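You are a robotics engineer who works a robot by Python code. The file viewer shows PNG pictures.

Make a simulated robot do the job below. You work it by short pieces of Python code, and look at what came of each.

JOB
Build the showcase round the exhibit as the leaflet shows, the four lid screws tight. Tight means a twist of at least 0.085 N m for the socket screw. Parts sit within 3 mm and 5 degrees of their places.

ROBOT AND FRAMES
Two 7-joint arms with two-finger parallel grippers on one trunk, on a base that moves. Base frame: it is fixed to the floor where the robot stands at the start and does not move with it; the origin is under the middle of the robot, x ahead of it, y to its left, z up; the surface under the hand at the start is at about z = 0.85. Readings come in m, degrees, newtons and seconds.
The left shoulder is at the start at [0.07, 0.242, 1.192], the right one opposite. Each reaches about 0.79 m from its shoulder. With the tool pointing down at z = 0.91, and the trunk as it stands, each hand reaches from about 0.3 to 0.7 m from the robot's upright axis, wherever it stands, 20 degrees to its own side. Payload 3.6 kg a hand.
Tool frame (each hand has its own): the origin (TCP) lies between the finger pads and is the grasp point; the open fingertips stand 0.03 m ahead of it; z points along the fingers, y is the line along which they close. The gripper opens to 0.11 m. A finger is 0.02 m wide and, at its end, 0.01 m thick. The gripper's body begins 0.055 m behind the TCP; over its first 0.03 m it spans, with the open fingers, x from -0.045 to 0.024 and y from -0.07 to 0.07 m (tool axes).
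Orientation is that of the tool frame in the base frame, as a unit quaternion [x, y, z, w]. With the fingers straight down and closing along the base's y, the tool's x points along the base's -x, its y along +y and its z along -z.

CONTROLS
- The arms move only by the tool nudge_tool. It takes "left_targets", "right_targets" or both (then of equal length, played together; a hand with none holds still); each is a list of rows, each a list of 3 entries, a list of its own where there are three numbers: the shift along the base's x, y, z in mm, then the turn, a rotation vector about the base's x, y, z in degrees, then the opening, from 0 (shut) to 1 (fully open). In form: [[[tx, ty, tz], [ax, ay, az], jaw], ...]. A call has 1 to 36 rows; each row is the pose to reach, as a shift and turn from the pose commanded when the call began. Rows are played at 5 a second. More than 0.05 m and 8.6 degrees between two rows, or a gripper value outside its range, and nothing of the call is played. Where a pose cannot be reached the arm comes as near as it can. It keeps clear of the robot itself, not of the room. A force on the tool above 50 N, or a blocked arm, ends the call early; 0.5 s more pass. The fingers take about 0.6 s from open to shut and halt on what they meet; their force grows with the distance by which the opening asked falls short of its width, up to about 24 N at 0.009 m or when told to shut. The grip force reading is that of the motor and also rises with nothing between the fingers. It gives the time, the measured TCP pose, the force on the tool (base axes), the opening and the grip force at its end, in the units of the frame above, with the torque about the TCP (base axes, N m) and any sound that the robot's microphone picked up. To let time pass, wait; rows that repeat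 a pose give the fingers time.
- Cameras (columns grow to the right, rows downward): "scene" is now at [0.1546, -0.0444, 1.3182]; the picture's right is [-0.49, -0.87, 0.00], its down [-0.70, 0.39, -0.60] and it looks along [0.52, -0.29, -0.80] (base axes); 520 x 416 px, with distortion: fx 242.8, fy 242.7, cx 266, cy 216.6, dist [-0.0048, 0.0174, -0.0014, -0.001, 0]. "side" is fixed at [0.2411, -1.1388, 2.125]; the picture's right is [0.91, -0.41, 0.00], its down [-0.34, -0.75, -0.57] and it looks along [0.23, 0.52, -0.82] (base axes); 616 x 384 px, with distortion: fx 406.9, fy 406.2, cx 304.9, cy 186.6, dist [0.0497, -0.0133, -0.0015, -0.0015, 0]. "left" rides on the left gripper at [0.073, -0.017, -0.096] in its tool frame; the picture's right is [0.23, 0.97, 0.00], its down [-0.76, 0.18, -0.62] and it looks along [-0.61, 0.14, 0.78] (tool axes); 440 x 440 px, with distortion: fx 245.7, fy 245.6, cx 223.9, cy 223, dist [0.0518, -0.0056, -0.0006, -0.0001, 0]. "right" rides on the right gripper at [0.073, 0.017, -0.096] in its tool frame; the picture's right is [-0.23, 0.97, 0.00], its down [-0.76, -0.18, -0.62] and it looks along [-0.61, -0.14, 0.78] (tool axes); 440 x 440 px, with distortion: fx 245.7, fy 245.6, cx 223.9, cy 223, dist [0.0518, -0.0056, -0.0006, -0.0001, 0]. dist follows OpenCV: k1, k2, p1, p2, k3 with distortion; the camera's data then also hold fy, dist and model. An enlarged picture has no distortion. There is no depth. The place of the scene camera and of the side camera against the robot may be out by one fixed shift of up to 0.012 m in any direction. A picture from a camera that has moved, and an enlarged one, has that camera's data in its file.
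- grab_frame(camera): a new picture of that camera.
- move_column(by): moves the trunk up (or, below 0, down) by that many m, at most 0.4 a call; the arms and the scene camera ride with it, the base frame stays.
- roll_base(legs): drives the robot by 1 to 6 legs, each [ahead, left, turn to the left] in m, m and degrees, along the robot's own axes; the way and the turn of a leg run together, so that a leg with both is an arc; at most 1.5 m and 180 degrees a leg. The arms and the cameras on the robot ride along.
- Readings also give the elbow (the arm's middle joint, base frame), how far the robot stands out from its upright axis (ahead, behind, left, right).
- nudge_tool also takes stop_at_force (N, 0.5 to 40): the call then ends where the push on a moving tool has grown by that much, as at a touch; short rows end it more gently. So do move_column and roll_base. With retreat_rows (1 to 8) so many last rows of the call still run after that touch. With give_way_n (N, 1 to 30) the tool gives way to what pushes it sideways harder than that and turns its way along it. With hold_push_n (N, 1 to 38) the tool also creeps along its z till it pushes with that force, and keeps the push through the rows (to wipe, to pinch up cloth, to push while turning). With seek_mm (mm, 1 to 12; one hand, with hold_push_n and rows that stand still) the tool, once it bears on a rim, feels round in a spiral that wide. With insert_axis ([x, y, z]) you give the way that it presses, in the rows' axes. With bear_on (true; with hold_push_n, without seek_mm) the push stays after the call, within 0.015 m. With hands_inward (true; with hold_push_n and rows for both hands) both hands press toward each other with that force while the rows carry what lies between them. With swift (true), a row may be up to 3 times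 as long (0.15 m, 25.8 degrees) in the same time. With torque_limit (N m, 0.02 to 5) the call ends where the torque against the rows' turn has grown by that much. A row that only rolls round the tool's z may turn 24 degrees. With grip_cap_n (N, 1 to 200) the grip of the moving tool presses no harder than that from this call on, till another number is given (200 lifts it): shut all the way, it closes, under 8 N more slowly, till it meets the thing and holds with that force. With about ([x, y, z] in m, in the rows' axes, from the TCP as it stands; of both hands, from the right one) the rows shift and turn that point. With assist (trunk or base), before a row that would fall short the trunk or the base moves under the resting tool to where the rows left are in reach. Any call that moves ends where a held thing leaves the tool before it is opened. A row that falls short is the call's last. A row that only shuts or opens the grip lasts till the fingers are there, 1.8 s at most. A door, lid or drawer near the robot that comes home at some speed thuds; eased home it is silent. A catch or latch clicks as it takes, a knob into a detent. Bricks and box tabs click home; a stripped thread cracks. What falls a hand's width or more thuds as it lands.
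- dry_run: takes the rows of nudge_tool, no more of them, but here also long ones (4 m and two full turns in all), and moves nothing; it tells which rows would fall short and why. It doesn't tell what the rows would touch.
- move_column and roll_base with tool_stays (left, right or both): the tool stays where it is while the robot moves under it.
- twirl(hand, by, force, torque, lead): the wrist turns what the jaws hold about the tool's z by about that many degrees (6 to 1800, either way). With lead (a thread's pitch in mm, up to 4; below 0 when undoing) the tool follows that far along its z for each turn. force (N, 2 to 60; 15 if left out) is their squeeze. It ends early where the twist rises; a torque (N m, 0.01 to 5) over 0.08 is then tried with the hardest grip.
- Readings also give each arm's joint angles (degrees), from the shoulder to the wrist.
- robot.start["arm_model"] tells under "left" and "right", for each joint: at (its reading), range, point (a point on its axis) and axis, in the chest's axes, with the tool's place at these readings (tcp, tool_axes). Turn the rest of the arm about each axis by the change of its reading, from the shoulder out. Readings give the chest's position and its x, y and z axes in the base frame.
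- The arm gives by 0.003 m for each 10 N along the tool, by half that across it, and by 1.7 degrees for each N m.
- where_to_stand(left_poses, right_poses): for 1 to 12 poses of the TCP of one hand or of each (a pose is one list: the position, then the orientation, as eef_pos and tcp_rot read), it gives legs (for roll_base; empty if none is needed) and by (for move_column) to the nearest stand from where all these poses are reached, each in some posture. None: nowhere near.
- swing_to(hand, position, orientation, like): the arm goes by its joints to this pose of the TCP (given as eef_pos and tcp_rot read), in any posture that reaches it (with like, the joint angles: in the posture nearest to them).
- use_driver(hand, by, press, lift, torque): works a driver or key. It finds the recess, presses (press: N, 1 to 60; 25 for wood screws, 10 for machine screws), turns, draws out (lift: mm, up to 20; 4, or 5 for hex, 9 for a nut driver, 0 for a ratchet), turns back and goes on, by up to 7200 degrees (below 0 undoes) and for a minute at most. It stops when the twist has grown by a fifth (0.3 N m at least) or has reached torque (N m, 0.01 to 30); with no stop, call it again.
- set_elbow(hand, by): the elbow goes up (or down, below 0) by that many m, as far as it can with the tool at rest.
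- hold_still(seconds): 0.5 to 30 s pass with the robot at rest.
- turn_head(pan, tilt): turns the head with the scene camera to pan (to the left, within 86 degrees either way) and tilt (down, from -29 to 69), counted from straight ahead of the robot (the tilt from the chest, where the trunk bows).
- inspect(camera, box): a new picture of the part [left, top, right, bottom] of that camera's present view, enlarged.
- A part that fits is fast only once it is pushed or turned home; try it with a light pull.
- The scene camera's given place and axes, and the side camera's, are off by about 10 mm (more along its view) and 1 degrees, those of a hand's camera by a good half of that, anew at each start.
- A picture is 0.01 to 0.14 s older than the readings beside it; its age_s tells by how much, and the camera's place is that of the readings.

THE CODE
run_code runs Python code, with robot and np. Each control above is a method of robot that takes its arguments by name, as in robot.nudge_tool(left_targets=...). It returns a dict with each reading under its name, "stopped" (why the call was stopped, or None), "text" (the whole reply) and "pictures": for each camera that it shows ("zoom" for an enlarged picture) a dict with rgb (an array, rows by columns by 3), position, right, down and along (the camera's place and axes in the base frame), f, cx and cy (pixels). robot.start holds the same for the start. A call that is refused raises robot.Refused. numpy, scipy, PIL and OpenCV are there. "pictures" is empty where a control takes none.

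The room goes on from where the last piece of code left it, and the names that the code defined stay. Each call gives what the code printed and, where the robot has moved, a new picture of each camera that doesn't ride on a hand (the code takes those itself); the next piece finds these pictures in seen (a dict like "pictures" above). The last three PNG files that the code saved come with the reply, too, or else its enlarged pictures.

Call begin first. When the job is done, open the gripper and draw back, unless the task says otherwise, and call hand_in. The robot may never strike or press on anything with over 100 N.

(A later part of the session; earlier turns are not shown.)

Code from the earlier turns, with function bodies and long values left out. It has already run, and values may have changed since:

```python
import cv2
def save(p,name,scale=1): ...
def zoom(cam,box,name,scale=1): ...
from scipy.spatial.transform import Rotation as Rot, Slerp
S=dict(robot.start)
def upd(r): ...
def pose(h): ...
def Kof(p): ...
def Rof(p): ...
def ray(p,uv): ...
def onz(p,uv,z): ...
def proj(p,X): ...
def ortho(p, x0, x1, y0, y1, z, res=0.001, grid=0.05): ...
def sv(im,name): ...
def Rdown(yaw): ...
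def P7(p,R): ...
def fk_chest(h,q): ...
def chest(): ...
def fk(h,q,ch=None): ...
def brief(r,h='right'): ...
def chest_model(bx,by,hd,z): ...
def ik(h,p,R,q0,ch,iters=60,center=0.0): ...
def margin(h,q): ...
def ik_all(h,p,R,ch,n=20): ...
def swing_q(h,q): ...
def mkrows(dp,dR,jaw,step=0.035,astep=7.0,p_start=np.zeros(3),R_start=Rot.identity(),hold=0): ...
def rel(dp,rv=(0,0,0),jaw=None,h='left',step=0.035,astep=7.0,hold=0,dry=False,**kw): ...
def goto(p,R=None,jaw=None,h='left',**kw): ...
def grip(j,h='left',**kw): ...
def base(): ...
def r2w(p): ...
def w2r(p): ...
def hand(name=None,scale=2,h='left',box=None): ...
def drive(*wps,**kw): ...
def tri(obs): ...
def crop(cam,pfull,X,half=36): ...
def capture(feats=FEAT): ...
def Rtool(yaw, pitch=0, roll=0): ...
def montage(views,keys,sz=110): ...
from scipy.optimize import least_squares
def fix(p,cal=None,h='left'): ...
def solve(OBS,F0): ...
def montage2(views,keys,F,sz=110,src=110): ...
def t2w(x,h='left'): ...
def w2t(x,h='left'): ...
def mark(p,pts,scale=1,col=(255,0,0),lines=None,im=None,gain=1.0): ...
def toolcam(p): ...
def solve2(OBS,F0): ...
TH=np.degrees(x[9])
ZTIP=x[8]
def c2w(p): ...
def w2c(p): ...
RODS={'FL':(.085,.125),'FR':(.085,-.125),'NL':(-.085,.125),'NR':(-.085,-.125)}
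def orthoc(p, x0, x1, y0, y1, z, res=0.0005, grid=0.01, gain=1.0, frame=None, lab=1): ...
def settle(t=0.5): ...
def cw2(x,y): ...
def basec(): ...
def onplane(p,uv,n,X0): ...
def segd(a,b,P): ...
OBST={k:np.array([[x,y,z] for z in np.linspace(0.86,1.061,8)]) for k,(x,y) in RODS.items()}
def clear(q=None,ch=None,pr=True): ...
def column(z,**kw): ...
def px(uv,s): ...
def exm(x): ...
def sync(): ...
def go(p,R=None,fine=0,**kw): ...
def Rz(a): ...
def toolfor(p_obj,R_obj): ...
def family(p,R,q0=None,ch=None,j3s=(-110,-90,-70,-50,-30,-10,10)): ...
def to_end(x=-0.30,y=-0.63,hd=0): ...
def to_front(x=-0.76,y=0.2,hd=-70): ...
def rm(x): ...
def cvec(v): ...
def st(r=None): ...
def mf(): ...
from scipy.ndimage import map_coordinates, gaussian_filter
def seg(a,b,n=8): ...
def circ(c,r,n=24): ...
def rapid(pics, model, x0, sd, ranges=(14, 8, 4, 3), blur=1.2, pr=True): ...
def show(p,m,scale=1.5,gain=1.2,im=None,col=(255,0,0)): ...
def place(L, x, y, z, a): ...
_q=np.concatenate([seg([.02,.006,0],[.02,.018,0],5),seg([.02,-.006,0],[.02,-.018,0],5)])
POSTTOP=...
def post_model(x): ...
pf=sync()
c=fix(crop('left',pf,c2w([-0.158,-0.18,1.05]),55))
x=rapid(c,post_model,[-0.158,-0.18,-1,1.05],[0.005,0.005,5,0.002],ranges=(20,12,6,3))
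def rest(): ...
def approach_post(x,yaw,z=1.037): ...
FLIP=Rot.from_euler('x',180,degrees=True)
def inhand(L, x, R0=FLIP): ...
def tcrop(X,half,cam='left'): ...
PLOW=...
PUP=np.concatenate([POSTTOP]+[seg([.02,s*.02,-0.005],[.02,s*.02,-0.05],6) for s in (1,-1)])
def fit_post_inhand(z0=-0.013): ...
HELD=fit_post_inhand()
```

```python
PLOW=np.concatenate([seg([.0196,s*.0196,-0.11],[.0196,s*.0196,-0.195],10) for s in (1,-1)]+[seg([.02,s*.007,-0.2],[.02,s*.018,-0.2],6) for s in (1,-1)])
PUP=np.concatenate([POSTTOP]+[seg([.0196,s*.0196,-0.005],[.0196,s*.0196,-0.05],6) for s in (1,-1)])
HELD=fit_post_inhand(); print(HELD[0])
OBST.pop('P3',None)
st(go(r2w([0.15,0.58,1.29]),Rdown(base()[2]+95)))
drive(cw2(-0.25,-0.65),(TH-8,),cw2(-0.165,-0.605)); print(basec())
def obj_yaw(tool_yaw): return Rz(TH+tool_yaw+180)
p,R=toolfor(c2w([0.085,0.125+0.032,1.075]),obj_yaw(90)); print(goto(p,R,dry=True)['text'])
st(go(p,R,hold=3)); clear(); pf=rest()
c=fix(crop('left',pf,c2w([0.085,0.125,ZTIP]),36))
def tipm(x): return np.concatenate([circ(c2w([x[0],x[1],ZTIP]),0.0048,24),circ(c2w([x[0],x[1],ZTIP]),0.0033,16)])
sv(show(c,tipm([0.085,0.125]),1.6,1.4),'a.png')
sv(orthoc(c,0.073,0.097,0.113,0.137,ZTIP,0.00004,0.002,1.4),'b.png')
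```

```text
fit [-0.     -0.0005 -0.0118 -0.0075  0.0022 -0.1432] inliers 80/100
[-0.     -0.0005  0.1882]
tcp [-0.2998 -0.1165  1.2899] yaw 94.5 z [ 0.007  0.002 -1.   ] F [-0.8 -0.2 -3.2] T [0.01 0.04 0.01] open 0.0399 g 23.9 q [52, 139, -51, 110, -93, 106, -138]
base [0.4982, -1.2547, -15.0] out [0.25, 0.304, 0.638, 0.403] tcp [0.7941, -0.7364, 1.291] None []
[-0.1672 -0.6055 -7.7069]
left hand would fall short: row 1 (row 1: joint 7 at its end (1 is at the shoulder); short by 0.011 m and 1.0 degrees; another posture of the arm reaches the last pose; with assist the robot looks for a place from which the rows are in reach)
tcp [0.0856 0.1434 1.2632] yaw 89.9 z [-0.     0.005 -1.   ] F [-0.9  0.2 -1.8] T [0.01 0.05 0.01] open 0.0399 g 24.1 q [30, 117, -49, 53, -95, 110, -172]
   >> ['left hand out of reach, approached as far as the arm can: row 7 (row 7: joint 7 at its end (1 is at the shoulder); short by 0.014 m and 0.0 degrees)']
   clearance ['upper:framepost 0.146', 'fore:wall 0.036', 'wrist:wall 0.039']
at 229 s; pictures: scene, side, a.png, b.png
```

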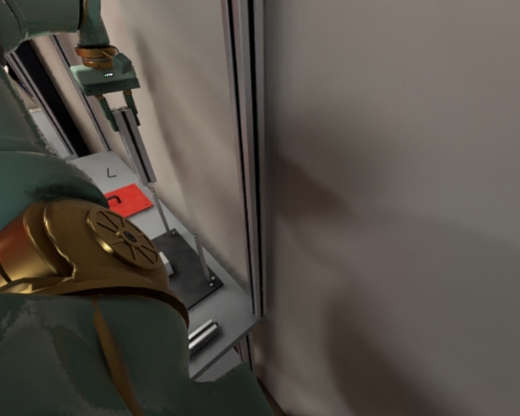

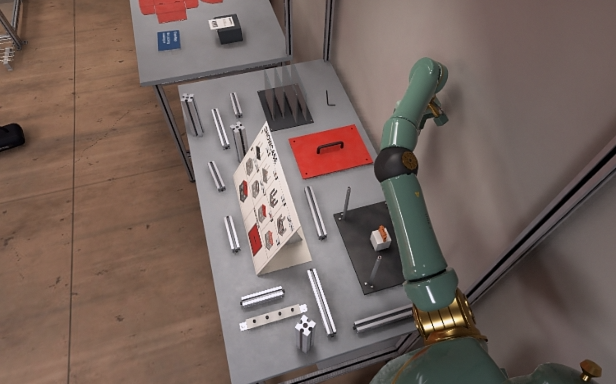

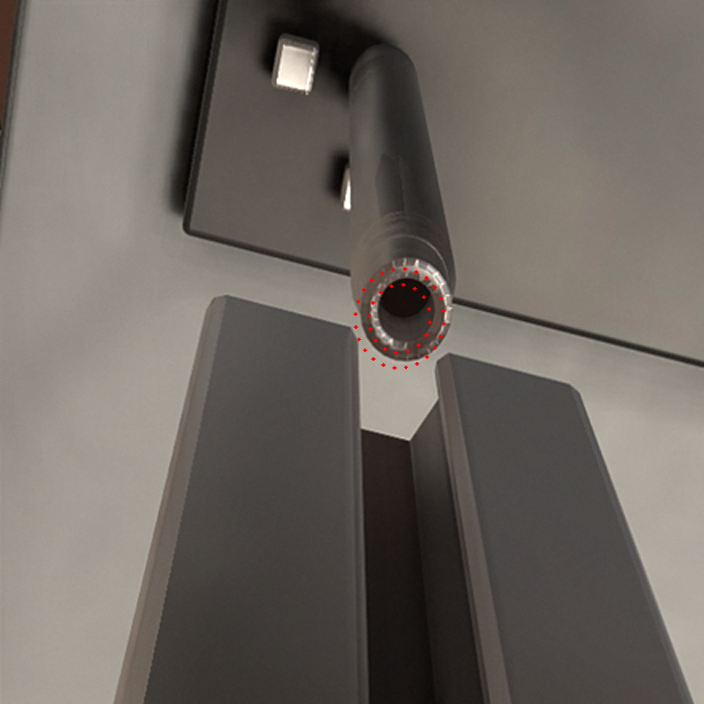

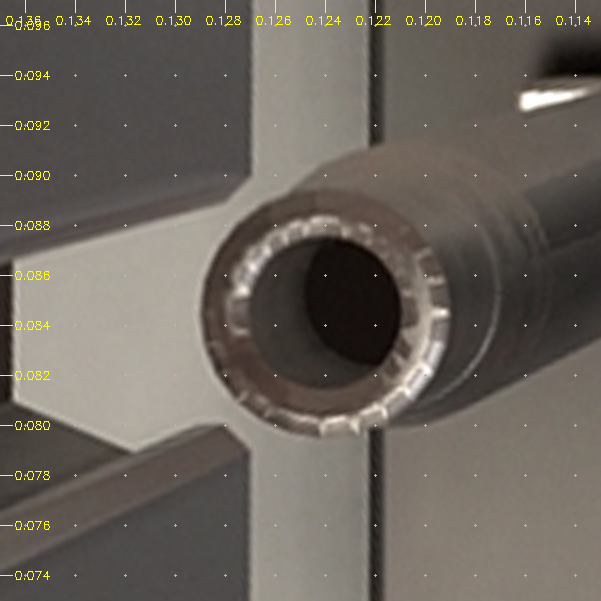

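```python
def tipm(x): return np.concatenate([circ(c2w([x[0],x[1],ZTIP]),0.005,28),circ(c2w([x[0],x[1],ZTIP]),0.003,16)])
def fit_tip(c,xy):
    # coarse grid search, then edge fit
    im=gaussian_filter(np.asarray(c['rgb'],float).mean(2)**0.7,1.5); gy,gx=np.gradient(im); best=None
    m0=tipm(xy); u=proj(c,m0[:,0]); t=proj(c,m0[:,1])-u; t/=np.linalg.norm(t,axis=1,keepdims=True); n=np.c_[-t[:,1],t[:,0]]
    J=np.array([proj(c,c2w([xy[0]+d[0],xy[1]+d[1],ZTIP]))-proj(c,c2w([xy[0],xy[1],ZTIP])) for d in ([1e-3,0],[0,1e-3])])
    for a in np.arange(-4,4.01,0.15):
        for b in np.arange(-4,4.01,0.15):
            U=u+a*J[0]+b*J[1]; g=np.abs(map_coordinates(gx,[U[:,1],U[:,0]],order=1)*n[:,0]+map_coordinates(gy,[U[:,1],U[:,0]],order=1)*n[:,1]); s=np.sqrt(g).sum()
            if best is None or s>best[0]: best=(s,a,b)
    return rapid(c,tipm,[xy[0]+best[1]/1000,xy[1]+best[2]/1000],[0.002,0.002],ranges=(3,2))
tip=fit_tip(c,RODS['FL'])
p,R=toolfor(c2w([tip[0],tip[1],ZTIP+0.006]),obj_yaw(90)); r=goto(p,R,step=0.01,hold=3); rest(); st(r); print('foot',w2c(t2w(HELD[0])))
print(rel([0,0,-0.205],dry=True)['text'])
upd(robot.turn_head(pan=68,tilt=35))
def headzoom(X,half=22):
    ps=robot.grab_frame(camera='scene')['pictures']['scene']; return crop('scene',ps,X,half)
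save(headzoom(c2w([.085,.125,ZTIP+0.005]),22),'a.png',1.5)
```

```text
fit [0.0845 0.124 ] inliers 44/44
tcp [0.0823 0.1232 1.2562] yaw 89.9 z [ 0.007 -0.001 -1.   ] F [ 0.6 -0.4 -2.4] T [ 0.02 -0.01  0.01] open 0.0399 g 24.2 q [37, 120, -54, 63, -94, 107, -165]
foot [0.084 0.123 1.068]
every row is in reach
at 232 s; pictures: scene, side, a.png
```

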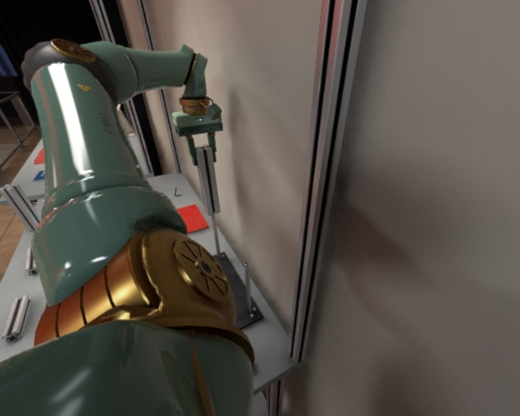

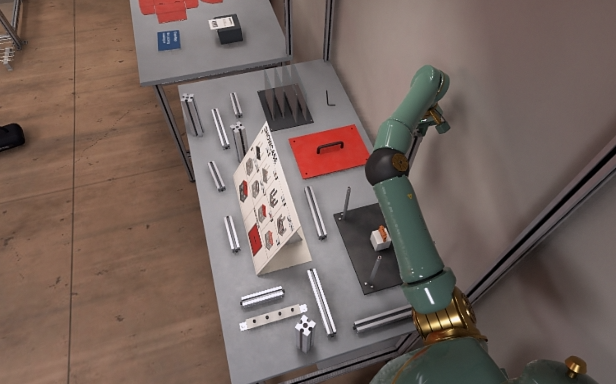

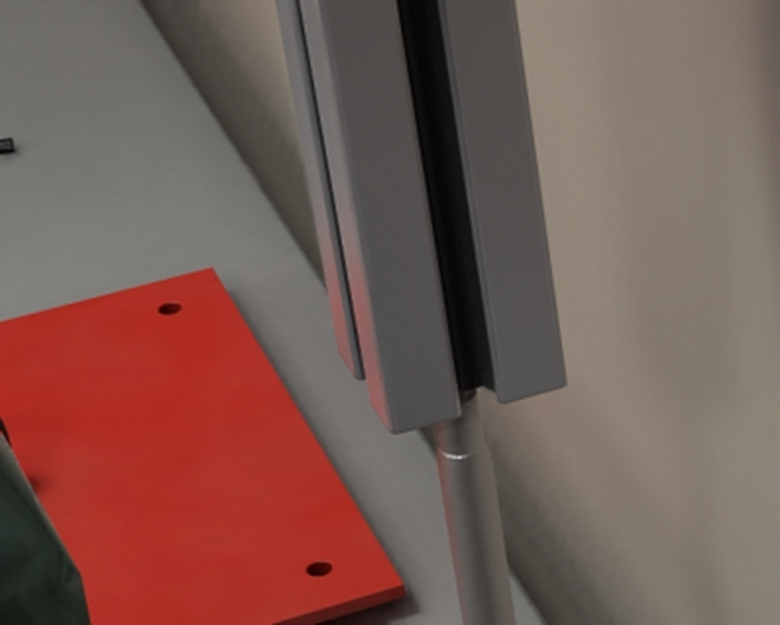

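```python
def feel(): 
    return Rz(-TH).apply(S['left_mean force']), Rz(-TH).apply(S['left_torque'])
def descend(steps,F0,fmax=5.0,klat=0.00012,krot=0.0,pr=True,dead=0.7):
    corr=np.zeros(3); rv=np.zeros(3)
    for d in steps:
        r=rel(cvec(corr+[0,0,-d]),cvec(rv),step=0.004,hold=3,**({'stop_at_force':12} if d>0.0031 else {}))
        if r.get('stopped'):
            print('stopped',r['stopped'][:80]); rest(); return False
        sync(); f,t=feel(); f=f-F0
        if pr: print('  ',w2c(t2w(HELD[0])),f.round(1),t.round(2))
        if f[2]>fmax: return False
        corr=np.array([f[0],f[1],0]); corr=np.where(np.abs(corr)>dead,corr,0)*klat
        rv=np.where(np.abs(t)>0.12,t,0)*krot
    return True
rel(cvec([0.0004,0.0006,0]),hold=4); F0=feel()[0]; print(F0)
ok=descend([0.003]*8,F0); print(ok)
save(headzoom(c2w([.085,.125,ZTIP-0.01]),22),'a.png',1.0)
```

```text
[ 0.027   0.1043 -2.7   ]
   [0.0845 0.125  1.0648] [ 0.2 -0.2 -0.3] [-0.02 -0.04  0.02]
   [0.086  0.1257 1.0616] [-0.2 -0.1 -0.2] [ 0.01  0.02 -0.02]
   [0.0855 0.1249 1.0587] [ 0.4 -0.6 -0.7] [-0.    0.01  0.01]
   [0.0846 0.1245 1.0558] [-0.3 -0.3 -0.1] [0.04 0.01 0.01]
   [0.0851 0.1256 1.0531] [ 0.3  0.3 -0.3] [ 0.01  0.02 -0.03]
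   [0.084  0.1252 1.0498] [ 0.3 -0.1 -0.8] [0.06 0.03 0.01]
   [0.0849 0.1266 1.0465] [-0.   0.   0.3] [-0.    0.01  0.01]
   [0.0862 0.1243 1.0439] [-0.3  0.1  0.1] [-0.01 -0.01 -0.01]
True
at 241 s; pictures: scene, side, a.png
```

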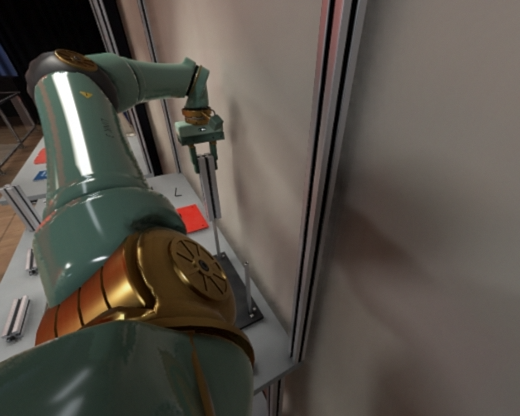

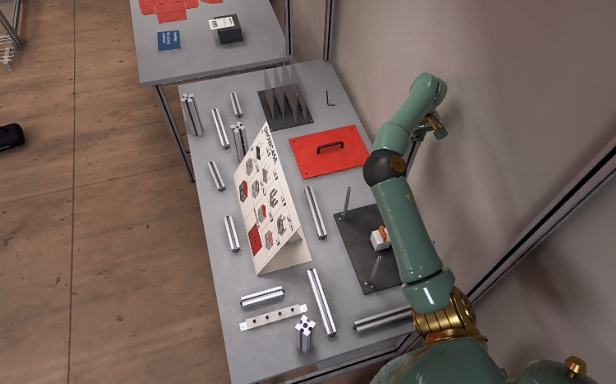

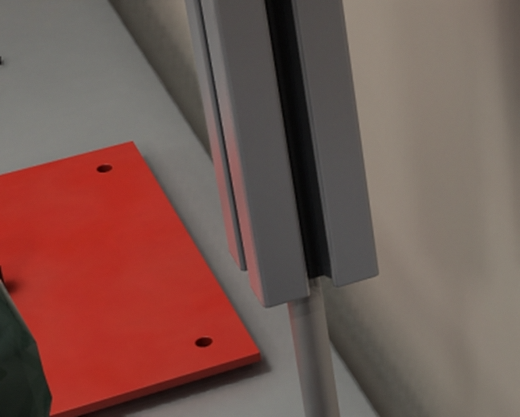

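```python
ok=descend([0.017]*10,F0); clear()
if ok:
    ok=descend([0.002]*9,F0,fmax=4); print(ok)
c=fix(crop('left',sync(),c2w([.085,.11,0.86]),40)); sv(mark(c,[],1.3,gain=1.6),'a.png')
```

```text
[0.0839 0.1261 1.0277] [-0.4 -0.1 -0.3] [0.02 0.11 0.  ]
   [0.0832 0.1256 1.0108] [0.5 1.1 0. ] [ 0.19 -0.03  0.04]
   [0.0846 0.1247 0.9938] [-0.1  0.7 -0.6] [ 0.14 -0.   -0.01]
   [0.0845 0.1253 0.9771] [ 0.1  0.5 -0.1] [ 0.03 -0.01 -0.01]
   [0.0846 0.1256 0.96  ] [-0.1  1.2 -0.8] [ 0.06 -0.   -0.02]
   [0.0852 0.1244 0.9438] [-0.1  1.6  0.2] [0.12 0.02 0.01]
   [0.0844 0.1267 0.9255] [0.1 1.6 0.1] [0.14 0.01 0.01]
   [0.0857 0.1249 0.9081] [0.2 1.1 0.2] [ 0.08  0.   -0.01]
   [0.0845 0.1249 0.8923] [-0.1  1.2  0. ] [ 0.11 -0.02  0.  ]
   [0.0847 0.1245 0.8739] [-0.   0.7  0.1] [0.04 0.01 0.  ]
   clearance ['upper:framepost 0.149', 'fore:wall 0.037', 'wrist:wall 0.040']
   [0.0844 0.1245 0.8726] [ 0.3  1.4 -0.1] [ 0.01  0.03 -0.04]
   [0.0855 0.1257 0.871 ] [1.2 1.6 0.1] [ 0.    0.   -0.04]
   [0.0849 0.1253 0.8687] [ 0.1  0.9 -0.3] [ 0.24 -0.05  0.  ]
   [0.0847 0.124  0.8665] [-0.1  0.3  0.4] [ 0.2  -0.07  0.01]
   [0.0856 0.1255 0.8647] [ 0.2 -0.   0. ] [ 0.04  0.02 -0.01]
   [0.0848 0.1245 0.8634] [-0.1 -0.2 -0.2] [-0.03  0.05 -0.01]
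   [0.0847 0.1256 0.8616] [-0.3 -0.2 -0.4] [-0.04  0.09  0.01]
   [0.0837 0.1258 0.86  ] [0.2 0.7 3.5] [ 0.04  0.01 -0.03]
   [0.0837 0.1258 0.8599] [0.4 0.2 8.3] [ 0.    0.07 -0.06]
False
at 267 s; pictures: scene, side, a.png
```

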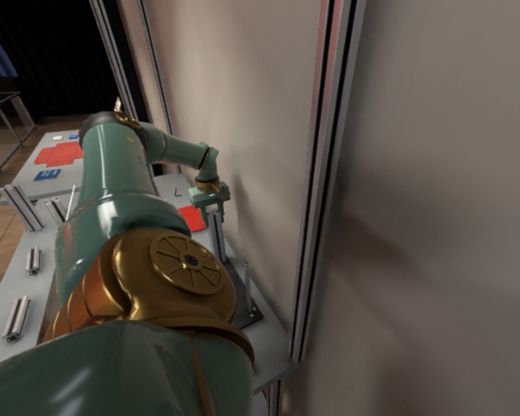

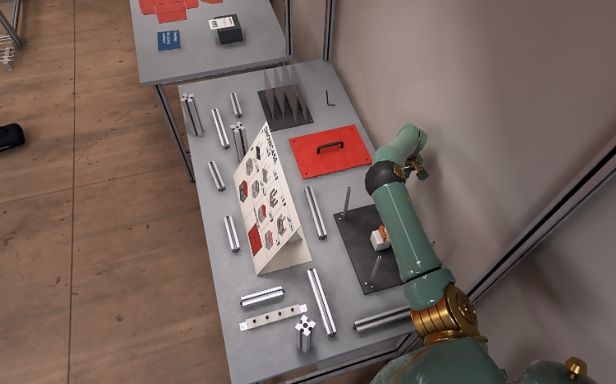

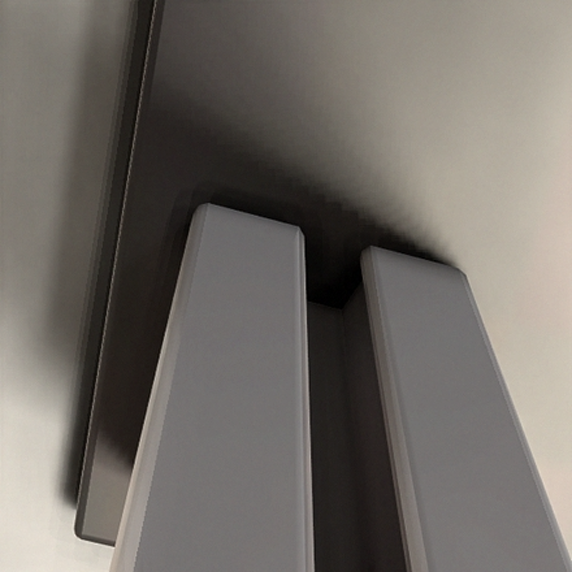

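```python
def release_post(k):
    rel([0,0,0.0015],hold=1); st(grip(0.55)); st(rel([0,0,0.07],step=0.02,hold=1)); pf=rest()
    X=c2w([*RODS[k],1.06]); c=fix(crop('left',pf,X,65))
    x=rapid(c,post_model,[*RODS[k],0,1.058],[0.003,0.003,3,0.002]); sv(show(c,post_model(x),1.3),'a.png'); return x
POSTS={}
POSTS['FL']=release_post('FL')
```

```text
tcp [0.0835 0.1253 1.0488] yaw 89.8 z [ 0.002 -0.004 -1.   ] F [-0.5  0.5  0.1] T [ 0.   -0.01 -0.03] open 0.0614 g 0.0 q [51, 107, -87, 65, -81, 74, -151]
tcp [0.0843 0.1274 1.1159] yaw 89.8 z [ 0.002 -0.004 -1.   ] F [-0.4 -1.2 -0.4] T [-0.03  0.02  0.01] open 0.0614 g 0.0 q [47, 112, -75, 67, -86, 84, -154]
  fit [0.0833 0.1262 0.0205 1.0595] inliers 49/56
at 270 s; pictures: scene, side, a.png
```

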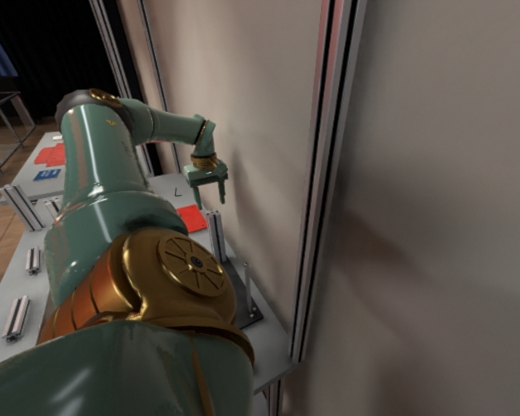

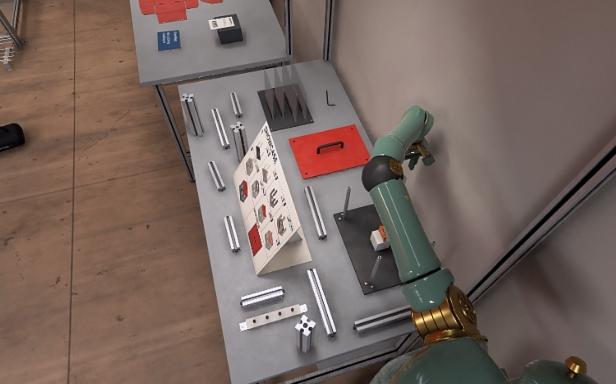

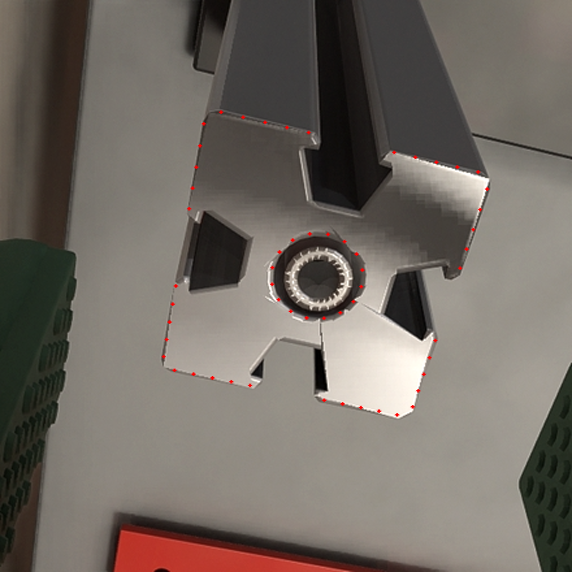

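```python
def set_post_obst(k,xy): OBST[k]=np.array([[xy[0]+a,xy[1]+b,z] for z in np.linspace(0.86,1.06,6) for a in(-.02,.02) for b in (-.02,.02)])
set_post_obst('FL',RODS['FL'])
def travel(z=1.29,yaw=95,xy=(0.2,0.58)):
    sync(); p,R=pose('left')
    if p[2]<z-0.08: rel([0,0,z-0.05-p[2]])
    st(go(r2w([xy[0],xy[1],z]),Rdown(base()[2]+yaw)))
travel(1.22,100,(0.16,0.58))
drive(cw2(-0.3,-0.68),(TH,),cw2(-0.62,-0.76)); print(basec())
st(go(c2w([-0.35,-0.235,1.16]),Rtool(TH+90,0),jaw=0.7,hold=3))
pf=rest(); c=fix(crop('left',pf,c2w([-0.35,-0.245,1.05]),70))
sv(orthoc(c,-0.40,-0.30,-0.30,-0.19,1.05,0.0002,0.01),'a.png')
```

```text
tcp [ 0.068  -0.0494  1.2197] yaw 92.1 z [-0.001  0.006 -1.   ] F [ 0.1 -0.2  0.5] T [0.05 0.03 0.02] open 0.0614 g 0.0 q [50, 137, -60, 115, -90, 89, -124]
base [0.0304, -1.3487, -7.6] out [0.25, 0.325, 0.642, 0.402] tcp [0.2631, -0.7911, 1.2209] None []
[-0.6193 -0.7581 -0.3069]
tcp [-0.3492 -0.2346  1.1587] yaw 90.1 z [-0.002 -0.001 -1.   ] F [-0.2 -0.1 -0.3] T [-0.03 -0.01  0.  ] open 0.0769 g 0.1 q [37, 116, -46, 116, -99, 86, -108]
at 279 s; pictures: scene, side, a.png
```

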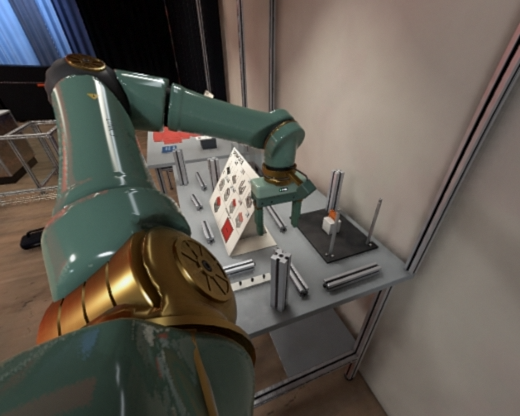

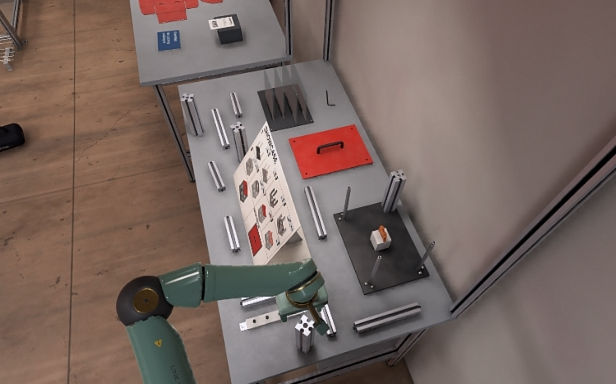

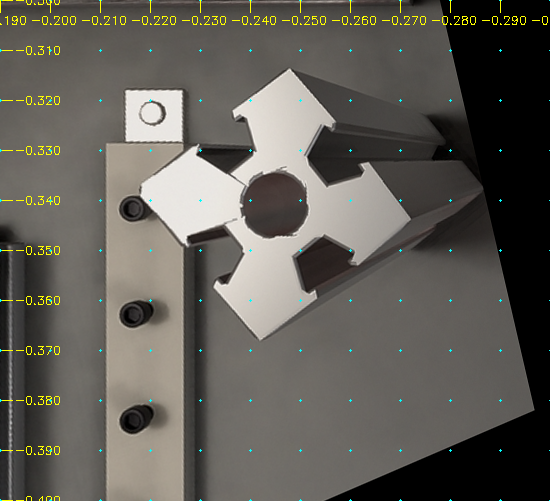

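```python
x=rapid(c,post_model,[-0.3407,-0.2448,38.2,1.049],[0.003,0.003,3,0.001],ranges=(10,6,3))
xp=approach_post(x,90)
```

```text
fit [-0.341  -0.2439 38.8516  1.0464] inliers 56/56
  fit [-0.341  -0.2435 38.7315  1.0481] inliers 54/56
tcp [-0.3407 -0.2457  1.0381] yaw 128.8 z [-0.003  0.001 -1.   ] F [-0.5 -0.7  0.2] T [ 0.01  0.01 -0.02] open 0.0769 g 0.0 q [34, 104, -59, 115, -110, 72, -56]
at 285 s; pictures: scene, side, a.png
```

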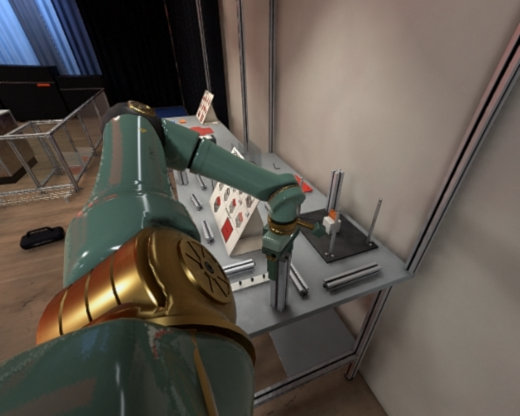

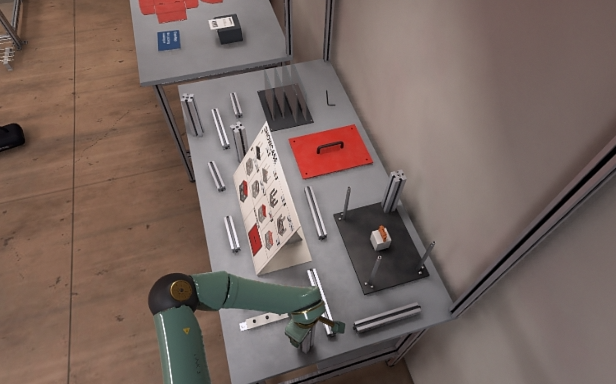

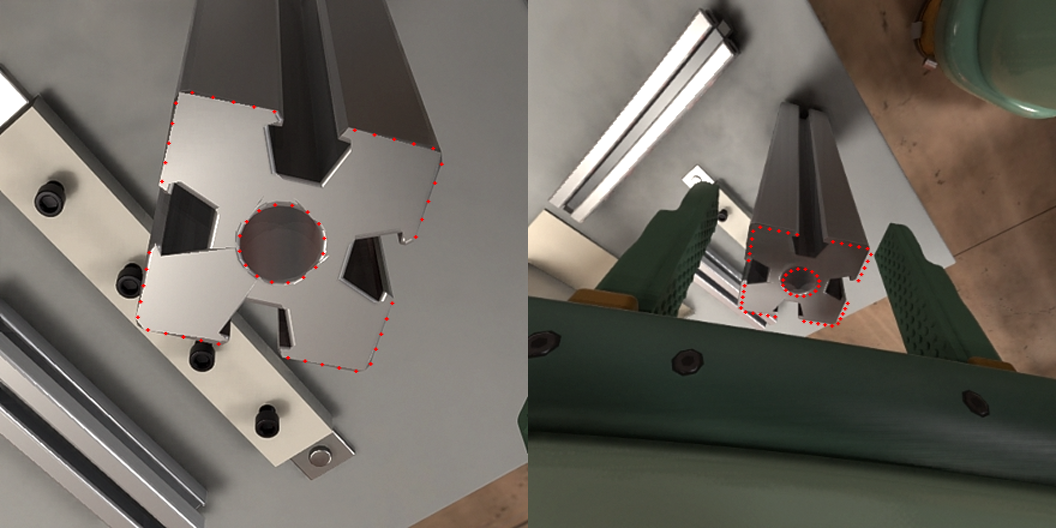

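```python
def grab_post(xp):
    rest(); p,R=pose('left'); d=c2w([xp[0],xp[1],p[2]])-p
    if np.linalg.norm(d)>0.0008: rel(d,hold=2)
    st(grip(0.0)); rel([0,0,0.02],step=0.005); st(rel([0,0,0.22],step=0.03,hold=3)); print(mf()); rest()
    return fit_post_inhand()
def align_post(k,yaw=90):
    off=Rz(yaw).apply([0.030,0,0])[:2]
    p,R=toolfor(c2w([RODS[k][0]+off[0],RODS[k][1]+off[1],1.073]),obj_yaw(yaw)); r=go(p,R,hold=3); st(r); clear(); pf=rest()
    c=fix(crop('left',pf,c2w([*RODS[k],ZTIP]),36)); tip=fit_tip(c,RODS[k])
    im=show(c,tipm(tip),1.2,1.4); im=show(c,t2w(inhand(PLOW,np.r_[HELD[0]-HELD[1].apply([0,0,-0.2]),np.degrees((HELD[1]*FLIP.inv()).as_rotvec())]).reshape(-1,3)).reshape(-1,2,3),1.2,im=im,col=(0,255,0))
    p,R=toolfor(c2w([tip[0],tip[1],ZTIP+0.006]),obj_yaw(yaw)); r=goto(p,R,step=0.01,hold=3); rest(); st(r); print('foot',w2c(t2w(HELD[0])),'tip',tip)
    print(rel([0,0,-0.205],dry=True)['text']); return tip,im
HELD=grab_post(xp); print(HELD[0]); OBST.pop('P4',None)
travel(1.29,92,(0.25,0.54)); drive(cw2(-0.26,-0.665)); print(basec())
tip,im=align_post('FR'); upd(robot.turn_head(pan=50,tilt=40))
sv(im,'b.png'); save(headzoom(c2w([*RODS['FR'],ZTIP+0.005]),22),'c.png',1.0)
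```

```text
tcp [-0.3425 -0.2427  1.0375] yaw 128.9 z [ 0.006 -0.002 -1.   ] F [1.5 0.3 0.8] T [-0.12 -0.11  0.02] open 0.0403 g 23.6 q [35, 105, -60, 115, -109, 70, -56]
tcp [-0.3419 -0.2414  1.2743] yaw 128.7 z [-0.002  0.001 -1.   ] F [-0.2  0.6 -2.7] T [-0.03 -0.01  0.04] open 0.0403 g 24.1 q [35, 120, -26, 110, -98, 109, -81]
[ 0.2101  0.2487 -2.1   ]
  fit [ 0.002  -0.0005 -0.0117 -0.0015 -0.346   0.0503] inliers 80/100
[ 0.0008 -0.0005  0.1883]
tcp [-0.3665 -0.2194  1.2926] yaw 91.6 z [ 0.008  0.004 -1.   ] F [-0.3 -0.  -2.3] T [-0.    0.02 -0.04] open 0.0403 g 24.7 q [38, 126, -32, 108, -94, 107, -125]
base [0.4049, -1.3037, -7.6] out [0.305, 0.327, 0.599, 0.402] tcp [0.7241, -0.8014, 1.2911] None []
[-0.2535 -0.6659 -0.3069]
tcp [ 0.0876 -0.0935  1.2616] yaw 89.9 z [ 0.002 -0.005 -1.   ] F [ 0.1  0.7 -3.2] T [ 0.02 -0.04  0.  ] open 0.0403 g 24.6 q [11, 116, -11, 90, -98, 106, -128]
   clearance ['upper:framepost 0.256', 'fore:wall 0.034', 'wrist:wall 0.037']
  fit [ 0.0851 -0.1245] inliers 44/44
tcp [ 0.0828 -0.1212  1.2541] yaw 89.9 z [ 0.002 -0.004 -1.   ] F [ 0.5 -0.5 -3. ] T [-0.    0.01 -0.01] open 0.0403 g 24.0 q [14, 116, -13, 97, -98, 104, -121]
foot [ 0.0836 -0.1228  1.0658] tip [ 0.0851 -0.1245]
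every row is in reach
at 303 s; pictures: scene, side, a.png, b.png, c.png
```

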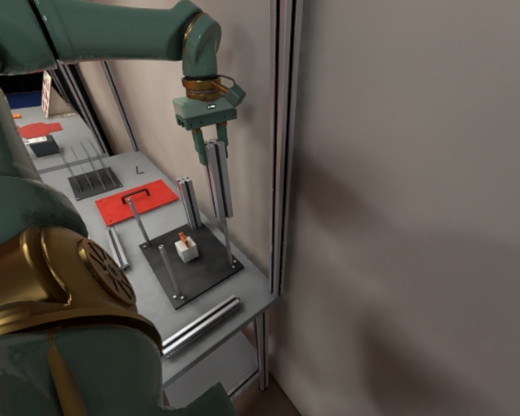

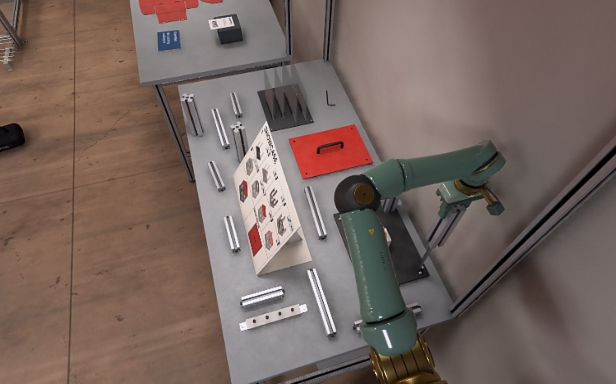

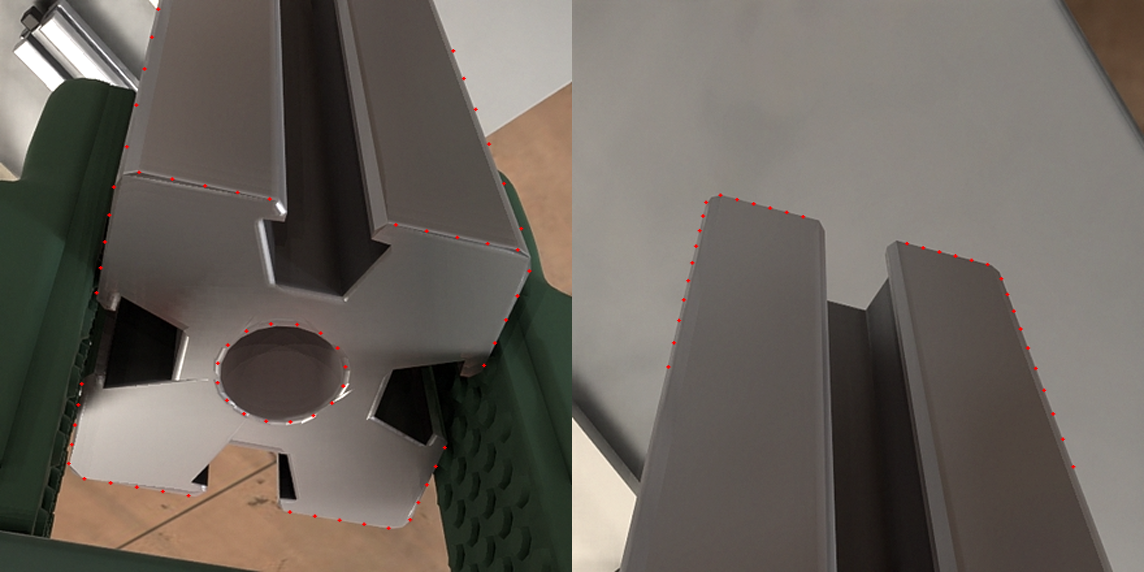

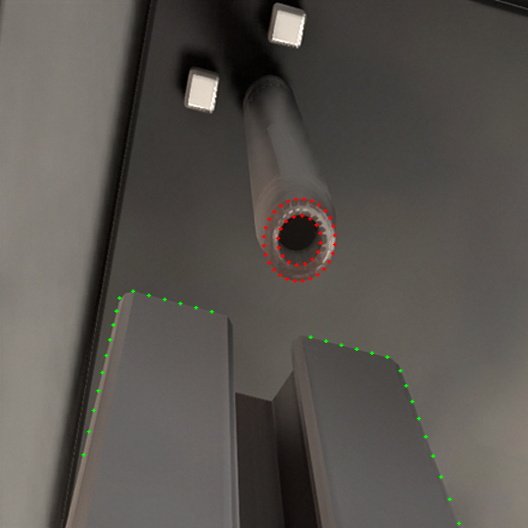

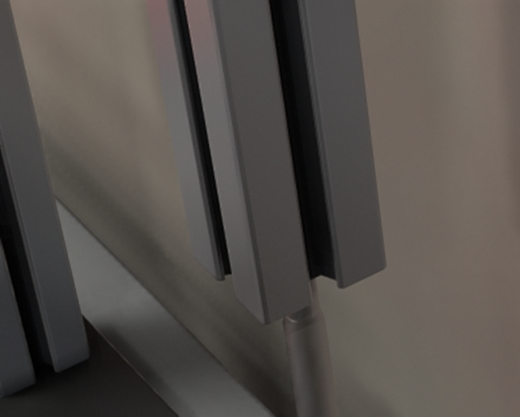

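```python
def seat_post(k):
    global F0
    rel([0,0,0.0005],hold=4); F0=feel()[0]
    if not descend([0.003]*8,F0,pr=False): print('blocked at the tip',w2c(t2w(HELD[0])),feel()); return False
    zf=w2c(t2w(HELD[0]))[2]; n=int(np.ceil((zf-0.872)/0.018))
    if not descend([(zf-0.872)/n]*n,F0,pr=False): print('blocked on the rod',w2c(t2w(HELD[0])),feel()); return False
    clear(); descend([0.002]*10,F0,fmax=4,pr=False); f=w2c(t2w(HELD[0])); print('landed',f,feel())
    return abs(f[2]-0.86)<0.002
if seat_post('FR'): POSTS['FR']=release_post('FR'); set_post_obst('FR',RODS['FR'])
```

```text
clearance ['upper:leaflet 0.232', 'fore:wall 0.035', 'wrist:wall 0.038']
landed [ 0.0842 -0.1245  0.8622] (array([-0.3049,  0.334 ,  2.9   ]), array([ 0.0051, -0.0397,  0.    ]))
at 336 s; pictures: scene, side
```

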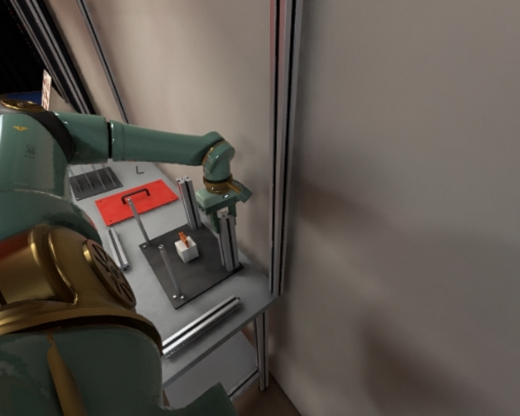

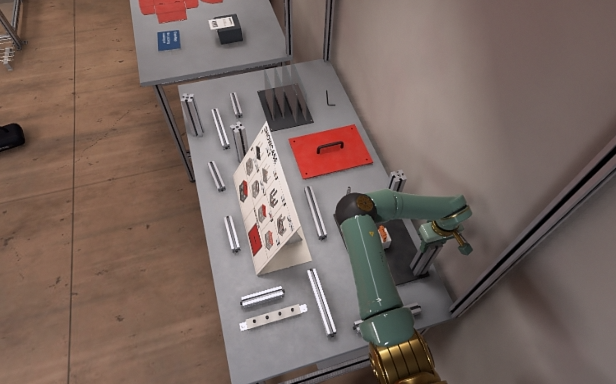

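```python
c1=tcrop([0.0,0,-0.012],45); sv(np.hstack([mark(c1,[],1.2,gain=1.4)[:500],mark(headzoom(c2w([*RODS['FR'],0.87]),18),[],1.2,gain=1.8)[:500]]),'b.png')
rel([0,0,-0.001],hold=3); sync(); print(w2c(t2w(HELD[0])),feel())
```

```text
[ 0.0842 -0.1246  0.8623] (array([-1.0399,  0.1694,  6.63  ]), array([-0.0397, -0.0051,  0.    ]))
at 337 s; pictures: scene, side, b.png
```

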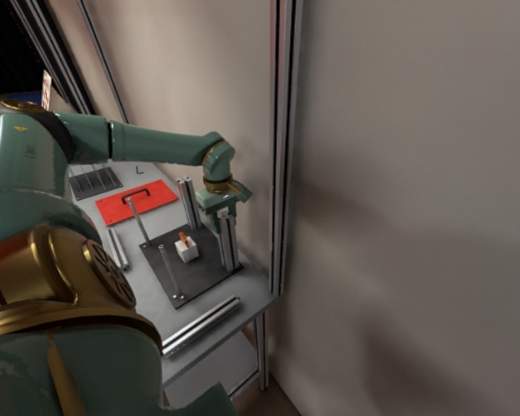

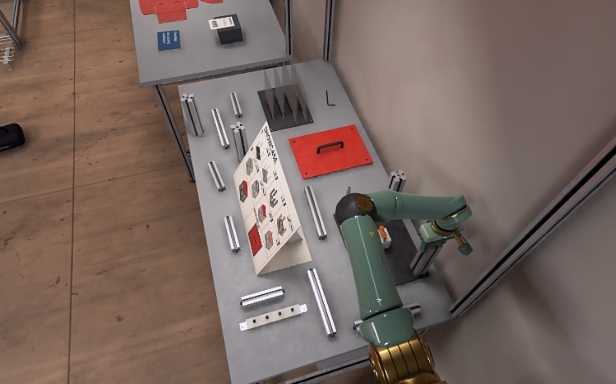

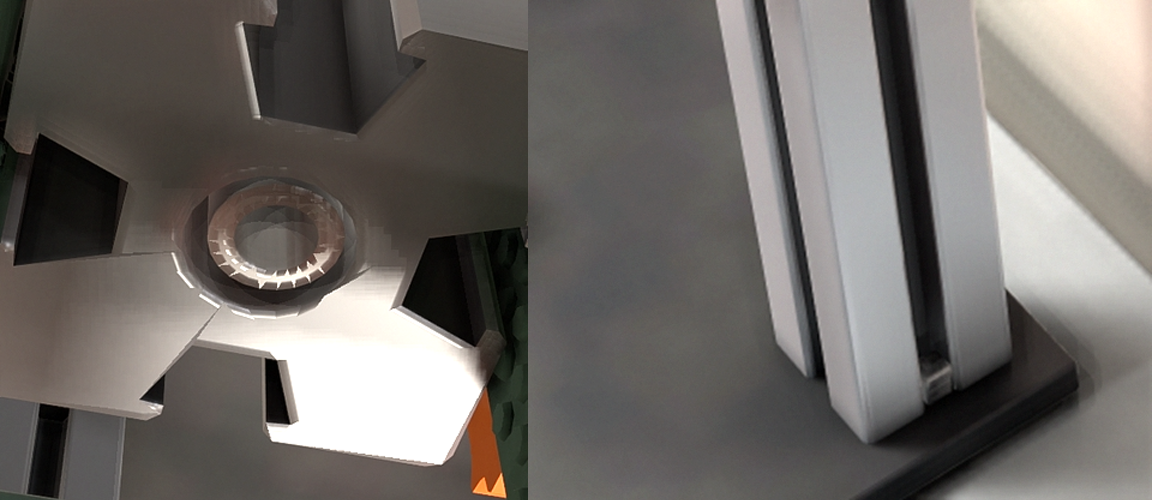

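```python
rel([0,0,0.001]); POSTS['FR']=release_post('FR'); set_post_obst('FR',RODS['FR'])
sd=seen['side']
print('bag',w2c(onz(sd,[(24,140),(0,150),(18,124)],0.02)))
print('P1,P2',w2c(onz(sd,[(187,98),(237,125)],1.05)))
print('S1,L1,S2,S3',w2c(onz(sd,[(236,103),(220,127),(217,175),(232,232)],0.88)))
print('table corner left, other table',w2c(onz(sd,[(178,86),(140,84)],0.85)))
```

```text
tcp [ 0.0846 -0.1231  1.0492] yaw 90.2 z [-0.004 -0.005 -1.   ] F [0.2 0.  0.2] T [ 0.01 -0.04  0.  ] open 0.0607 g 0.1 q [11, 96, -28, 100, -111, 83, -106]
tcp [ 0.0843 -0.1221  1.1188] yaw 90.1 z [-0.005 -0.006 -1.   ] F [-0.7  0.1  0.1] T [ 0.   -0.02 -0.01] open 0.0607 g 0.1 q [14, 103, -25, 102, -106, 89, -110]
  fit [ 0.0843 -0.1233  0.2384  1.0582] inliers 53/56
bag [[-1.6958  1.7543  0.02  ]
 [-1.8337  1.705   0.02  ]
 [-1.7436  1.9181  0.02  ]]
P1,P2 [[-0.5289  0.6934  1.05  ]
 [-0.3783  0.507   1.05  ]]
S1,L1,S2,S3 [[-0.3474  0.7966  0.88  ]
 [-0.4379  0.6788  0.88  ]
 [-0.4922  0.4403  0.88  ]
 [-0.4849  0.1846  0.88  ]]
table corner left, other table [[-0.574   1.0082  0.85  ]
 [-0.7354  1.0682  0.85  ]]
at 340 s; pictures: scene, side, a.png
```

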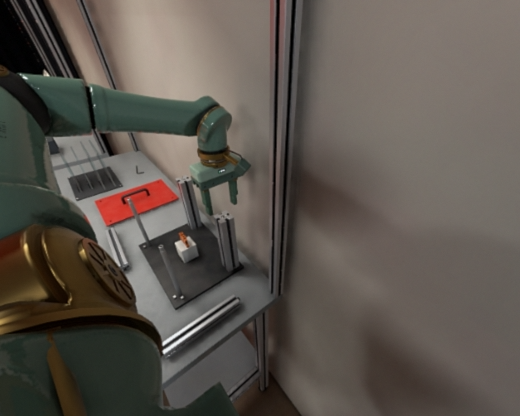

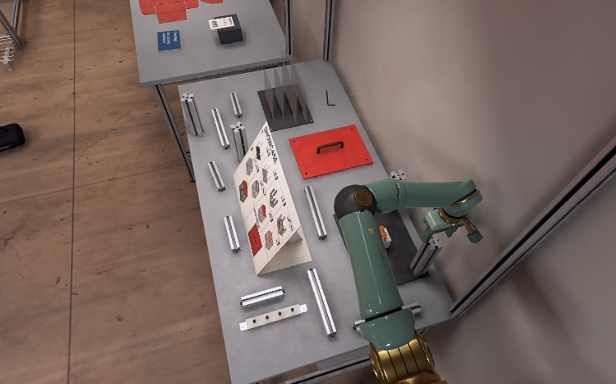

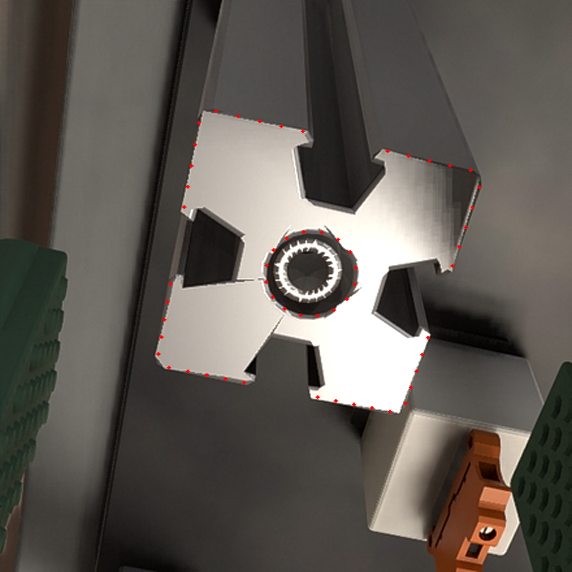

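```python
def standfor(xy,hd,rxy=(0.30,0.55)): return tuple(np.array(xy)-Rz(hd).apply([*rxy,0])[:2])
def to_front(x,y,hd=-70):
    drive(cw2(-0.6,-0.69),(TH+hd,)); w=[cw2(-0.80,-0.63),cw2(-0.95,-0.35),cw2(-0.95,0.0)]
    if y>0.05: w.append(cw2(min(-0.92,x),y))
    drive(*w); drive((TH+hd,),cw2(x,y)); print(basec())
def to_end(x=-0.30,y=-0.63,hd=0):
    b=basec(); w=[cw2(min(-0.9,b[0]),b[1])] if b[0]>-0.88 else []
    if b[1]>0.1: w.append(cw2(-0.93,0.0))
    w+=[cw2(-0.95,-0.35),cw2(-0.80,-0.63),cw2(-0.6,-0.69)]
    drive(*w); drive((TH+hd,)); drive((TH+hd,),cw2(x,y)); print(basec())
import io,contextlib
def quiet(f,*a,**k):
    with contextlib.redirect_stdout(io.StringIO()) as o: r=f(*a,**k)
    for l in o.getvalue().split('\n'):
        if '>>' in l or 'stopped' in l or 'bump' in l or ("None []" not in l and l.startswith('base')): print(l)
    return r
travel(1.25,95,(0.26,0.55)); quiet(to_front,*standfor((-0.375,0.5),-70)); print(basec())
st(go(c2w([-0.37,0.51,1.18]),Rtool(TH+15,0),jaw=0.7,hold=3))
pf=rest(); c=fix(crop('left',pf,c2w([-0.375,0.5,1.05]),90))
sv(orthoc(c,-0.44,-0.27,0.40,0.57,1.05,0.00025,0.01),'a.png')
```

```text
tcp [ 0.0113 -0.1173  1.2512] yaw 94.7 z [ 0.005 -0.002 -1.   ] F [-0.5  0.6  0.3] T [ 0.01  0.02 -0.04] open 0.0607 g 0.0 q [35, 124, -36, 108, -92, 98, -118]
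[ -0.9949   0.5943 -69.7069]
tcp [-0.3694  0.5079  1.178 ] yaw 15.0 z [ 0.003  0.004 -1.   ] F [ 0.2 -0.1 -1. ] T [ 0.02 -0.04  0.02] open 0.0771 g 0.0 q [28, 114, -35, 106, -98, 91, -120]
at 361 s; pictures: scene, side, a.png
```

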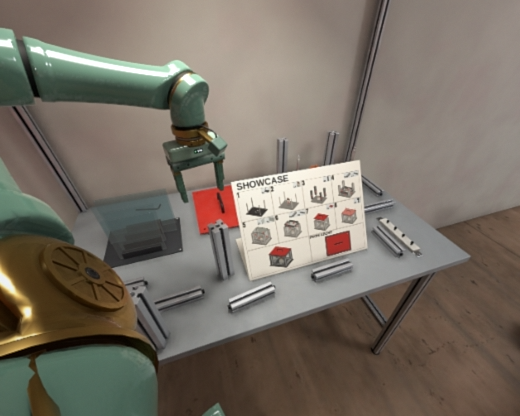

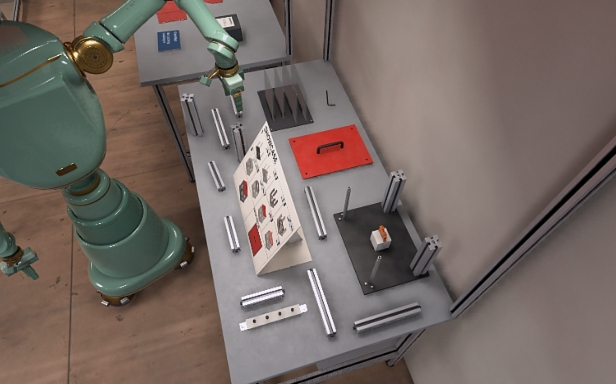

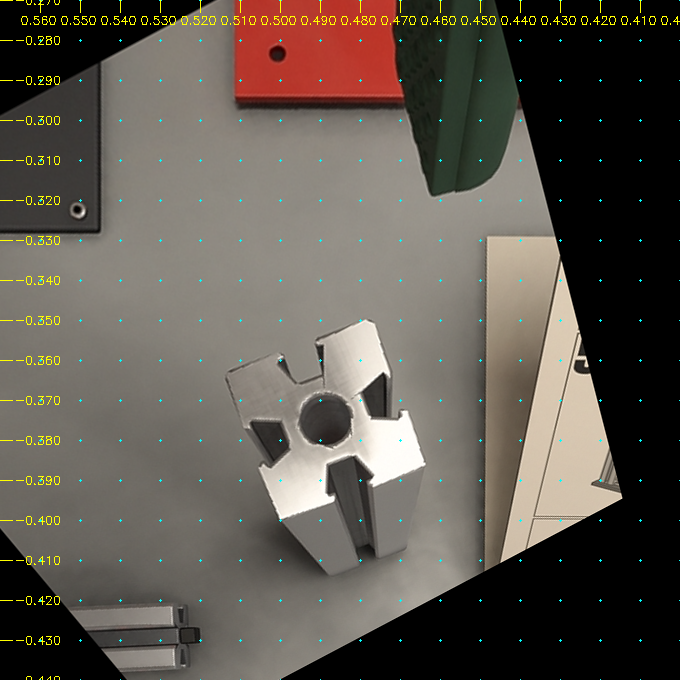

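```python
x=rapid(c,post_model,[-0.3745,0.4888,19.5,1.049],[0.003,0.003,3,0.001],ranges=(10,6,3))
grip(0.6); xp=approach_post(x,0)
```

```text
fit [-0.3738  0.489  20.3855  1.0456] inliers 55/56
  fit [-0.3752  0.4878 20.7702  1.0497] inliers 46/56
tcp [-0.3737  0.4875  1.039 ] yaw 20.7 z [ 0.001 -0.002 -1.   ] F [-0.7 -0.3  0.6] T [-0.01  0.01  0.  ] open 0.0659 g 0.0 q [21, 99, -42, 104, -109, 76, -102]
at 367 s; pictures: scene, side, a.png
```

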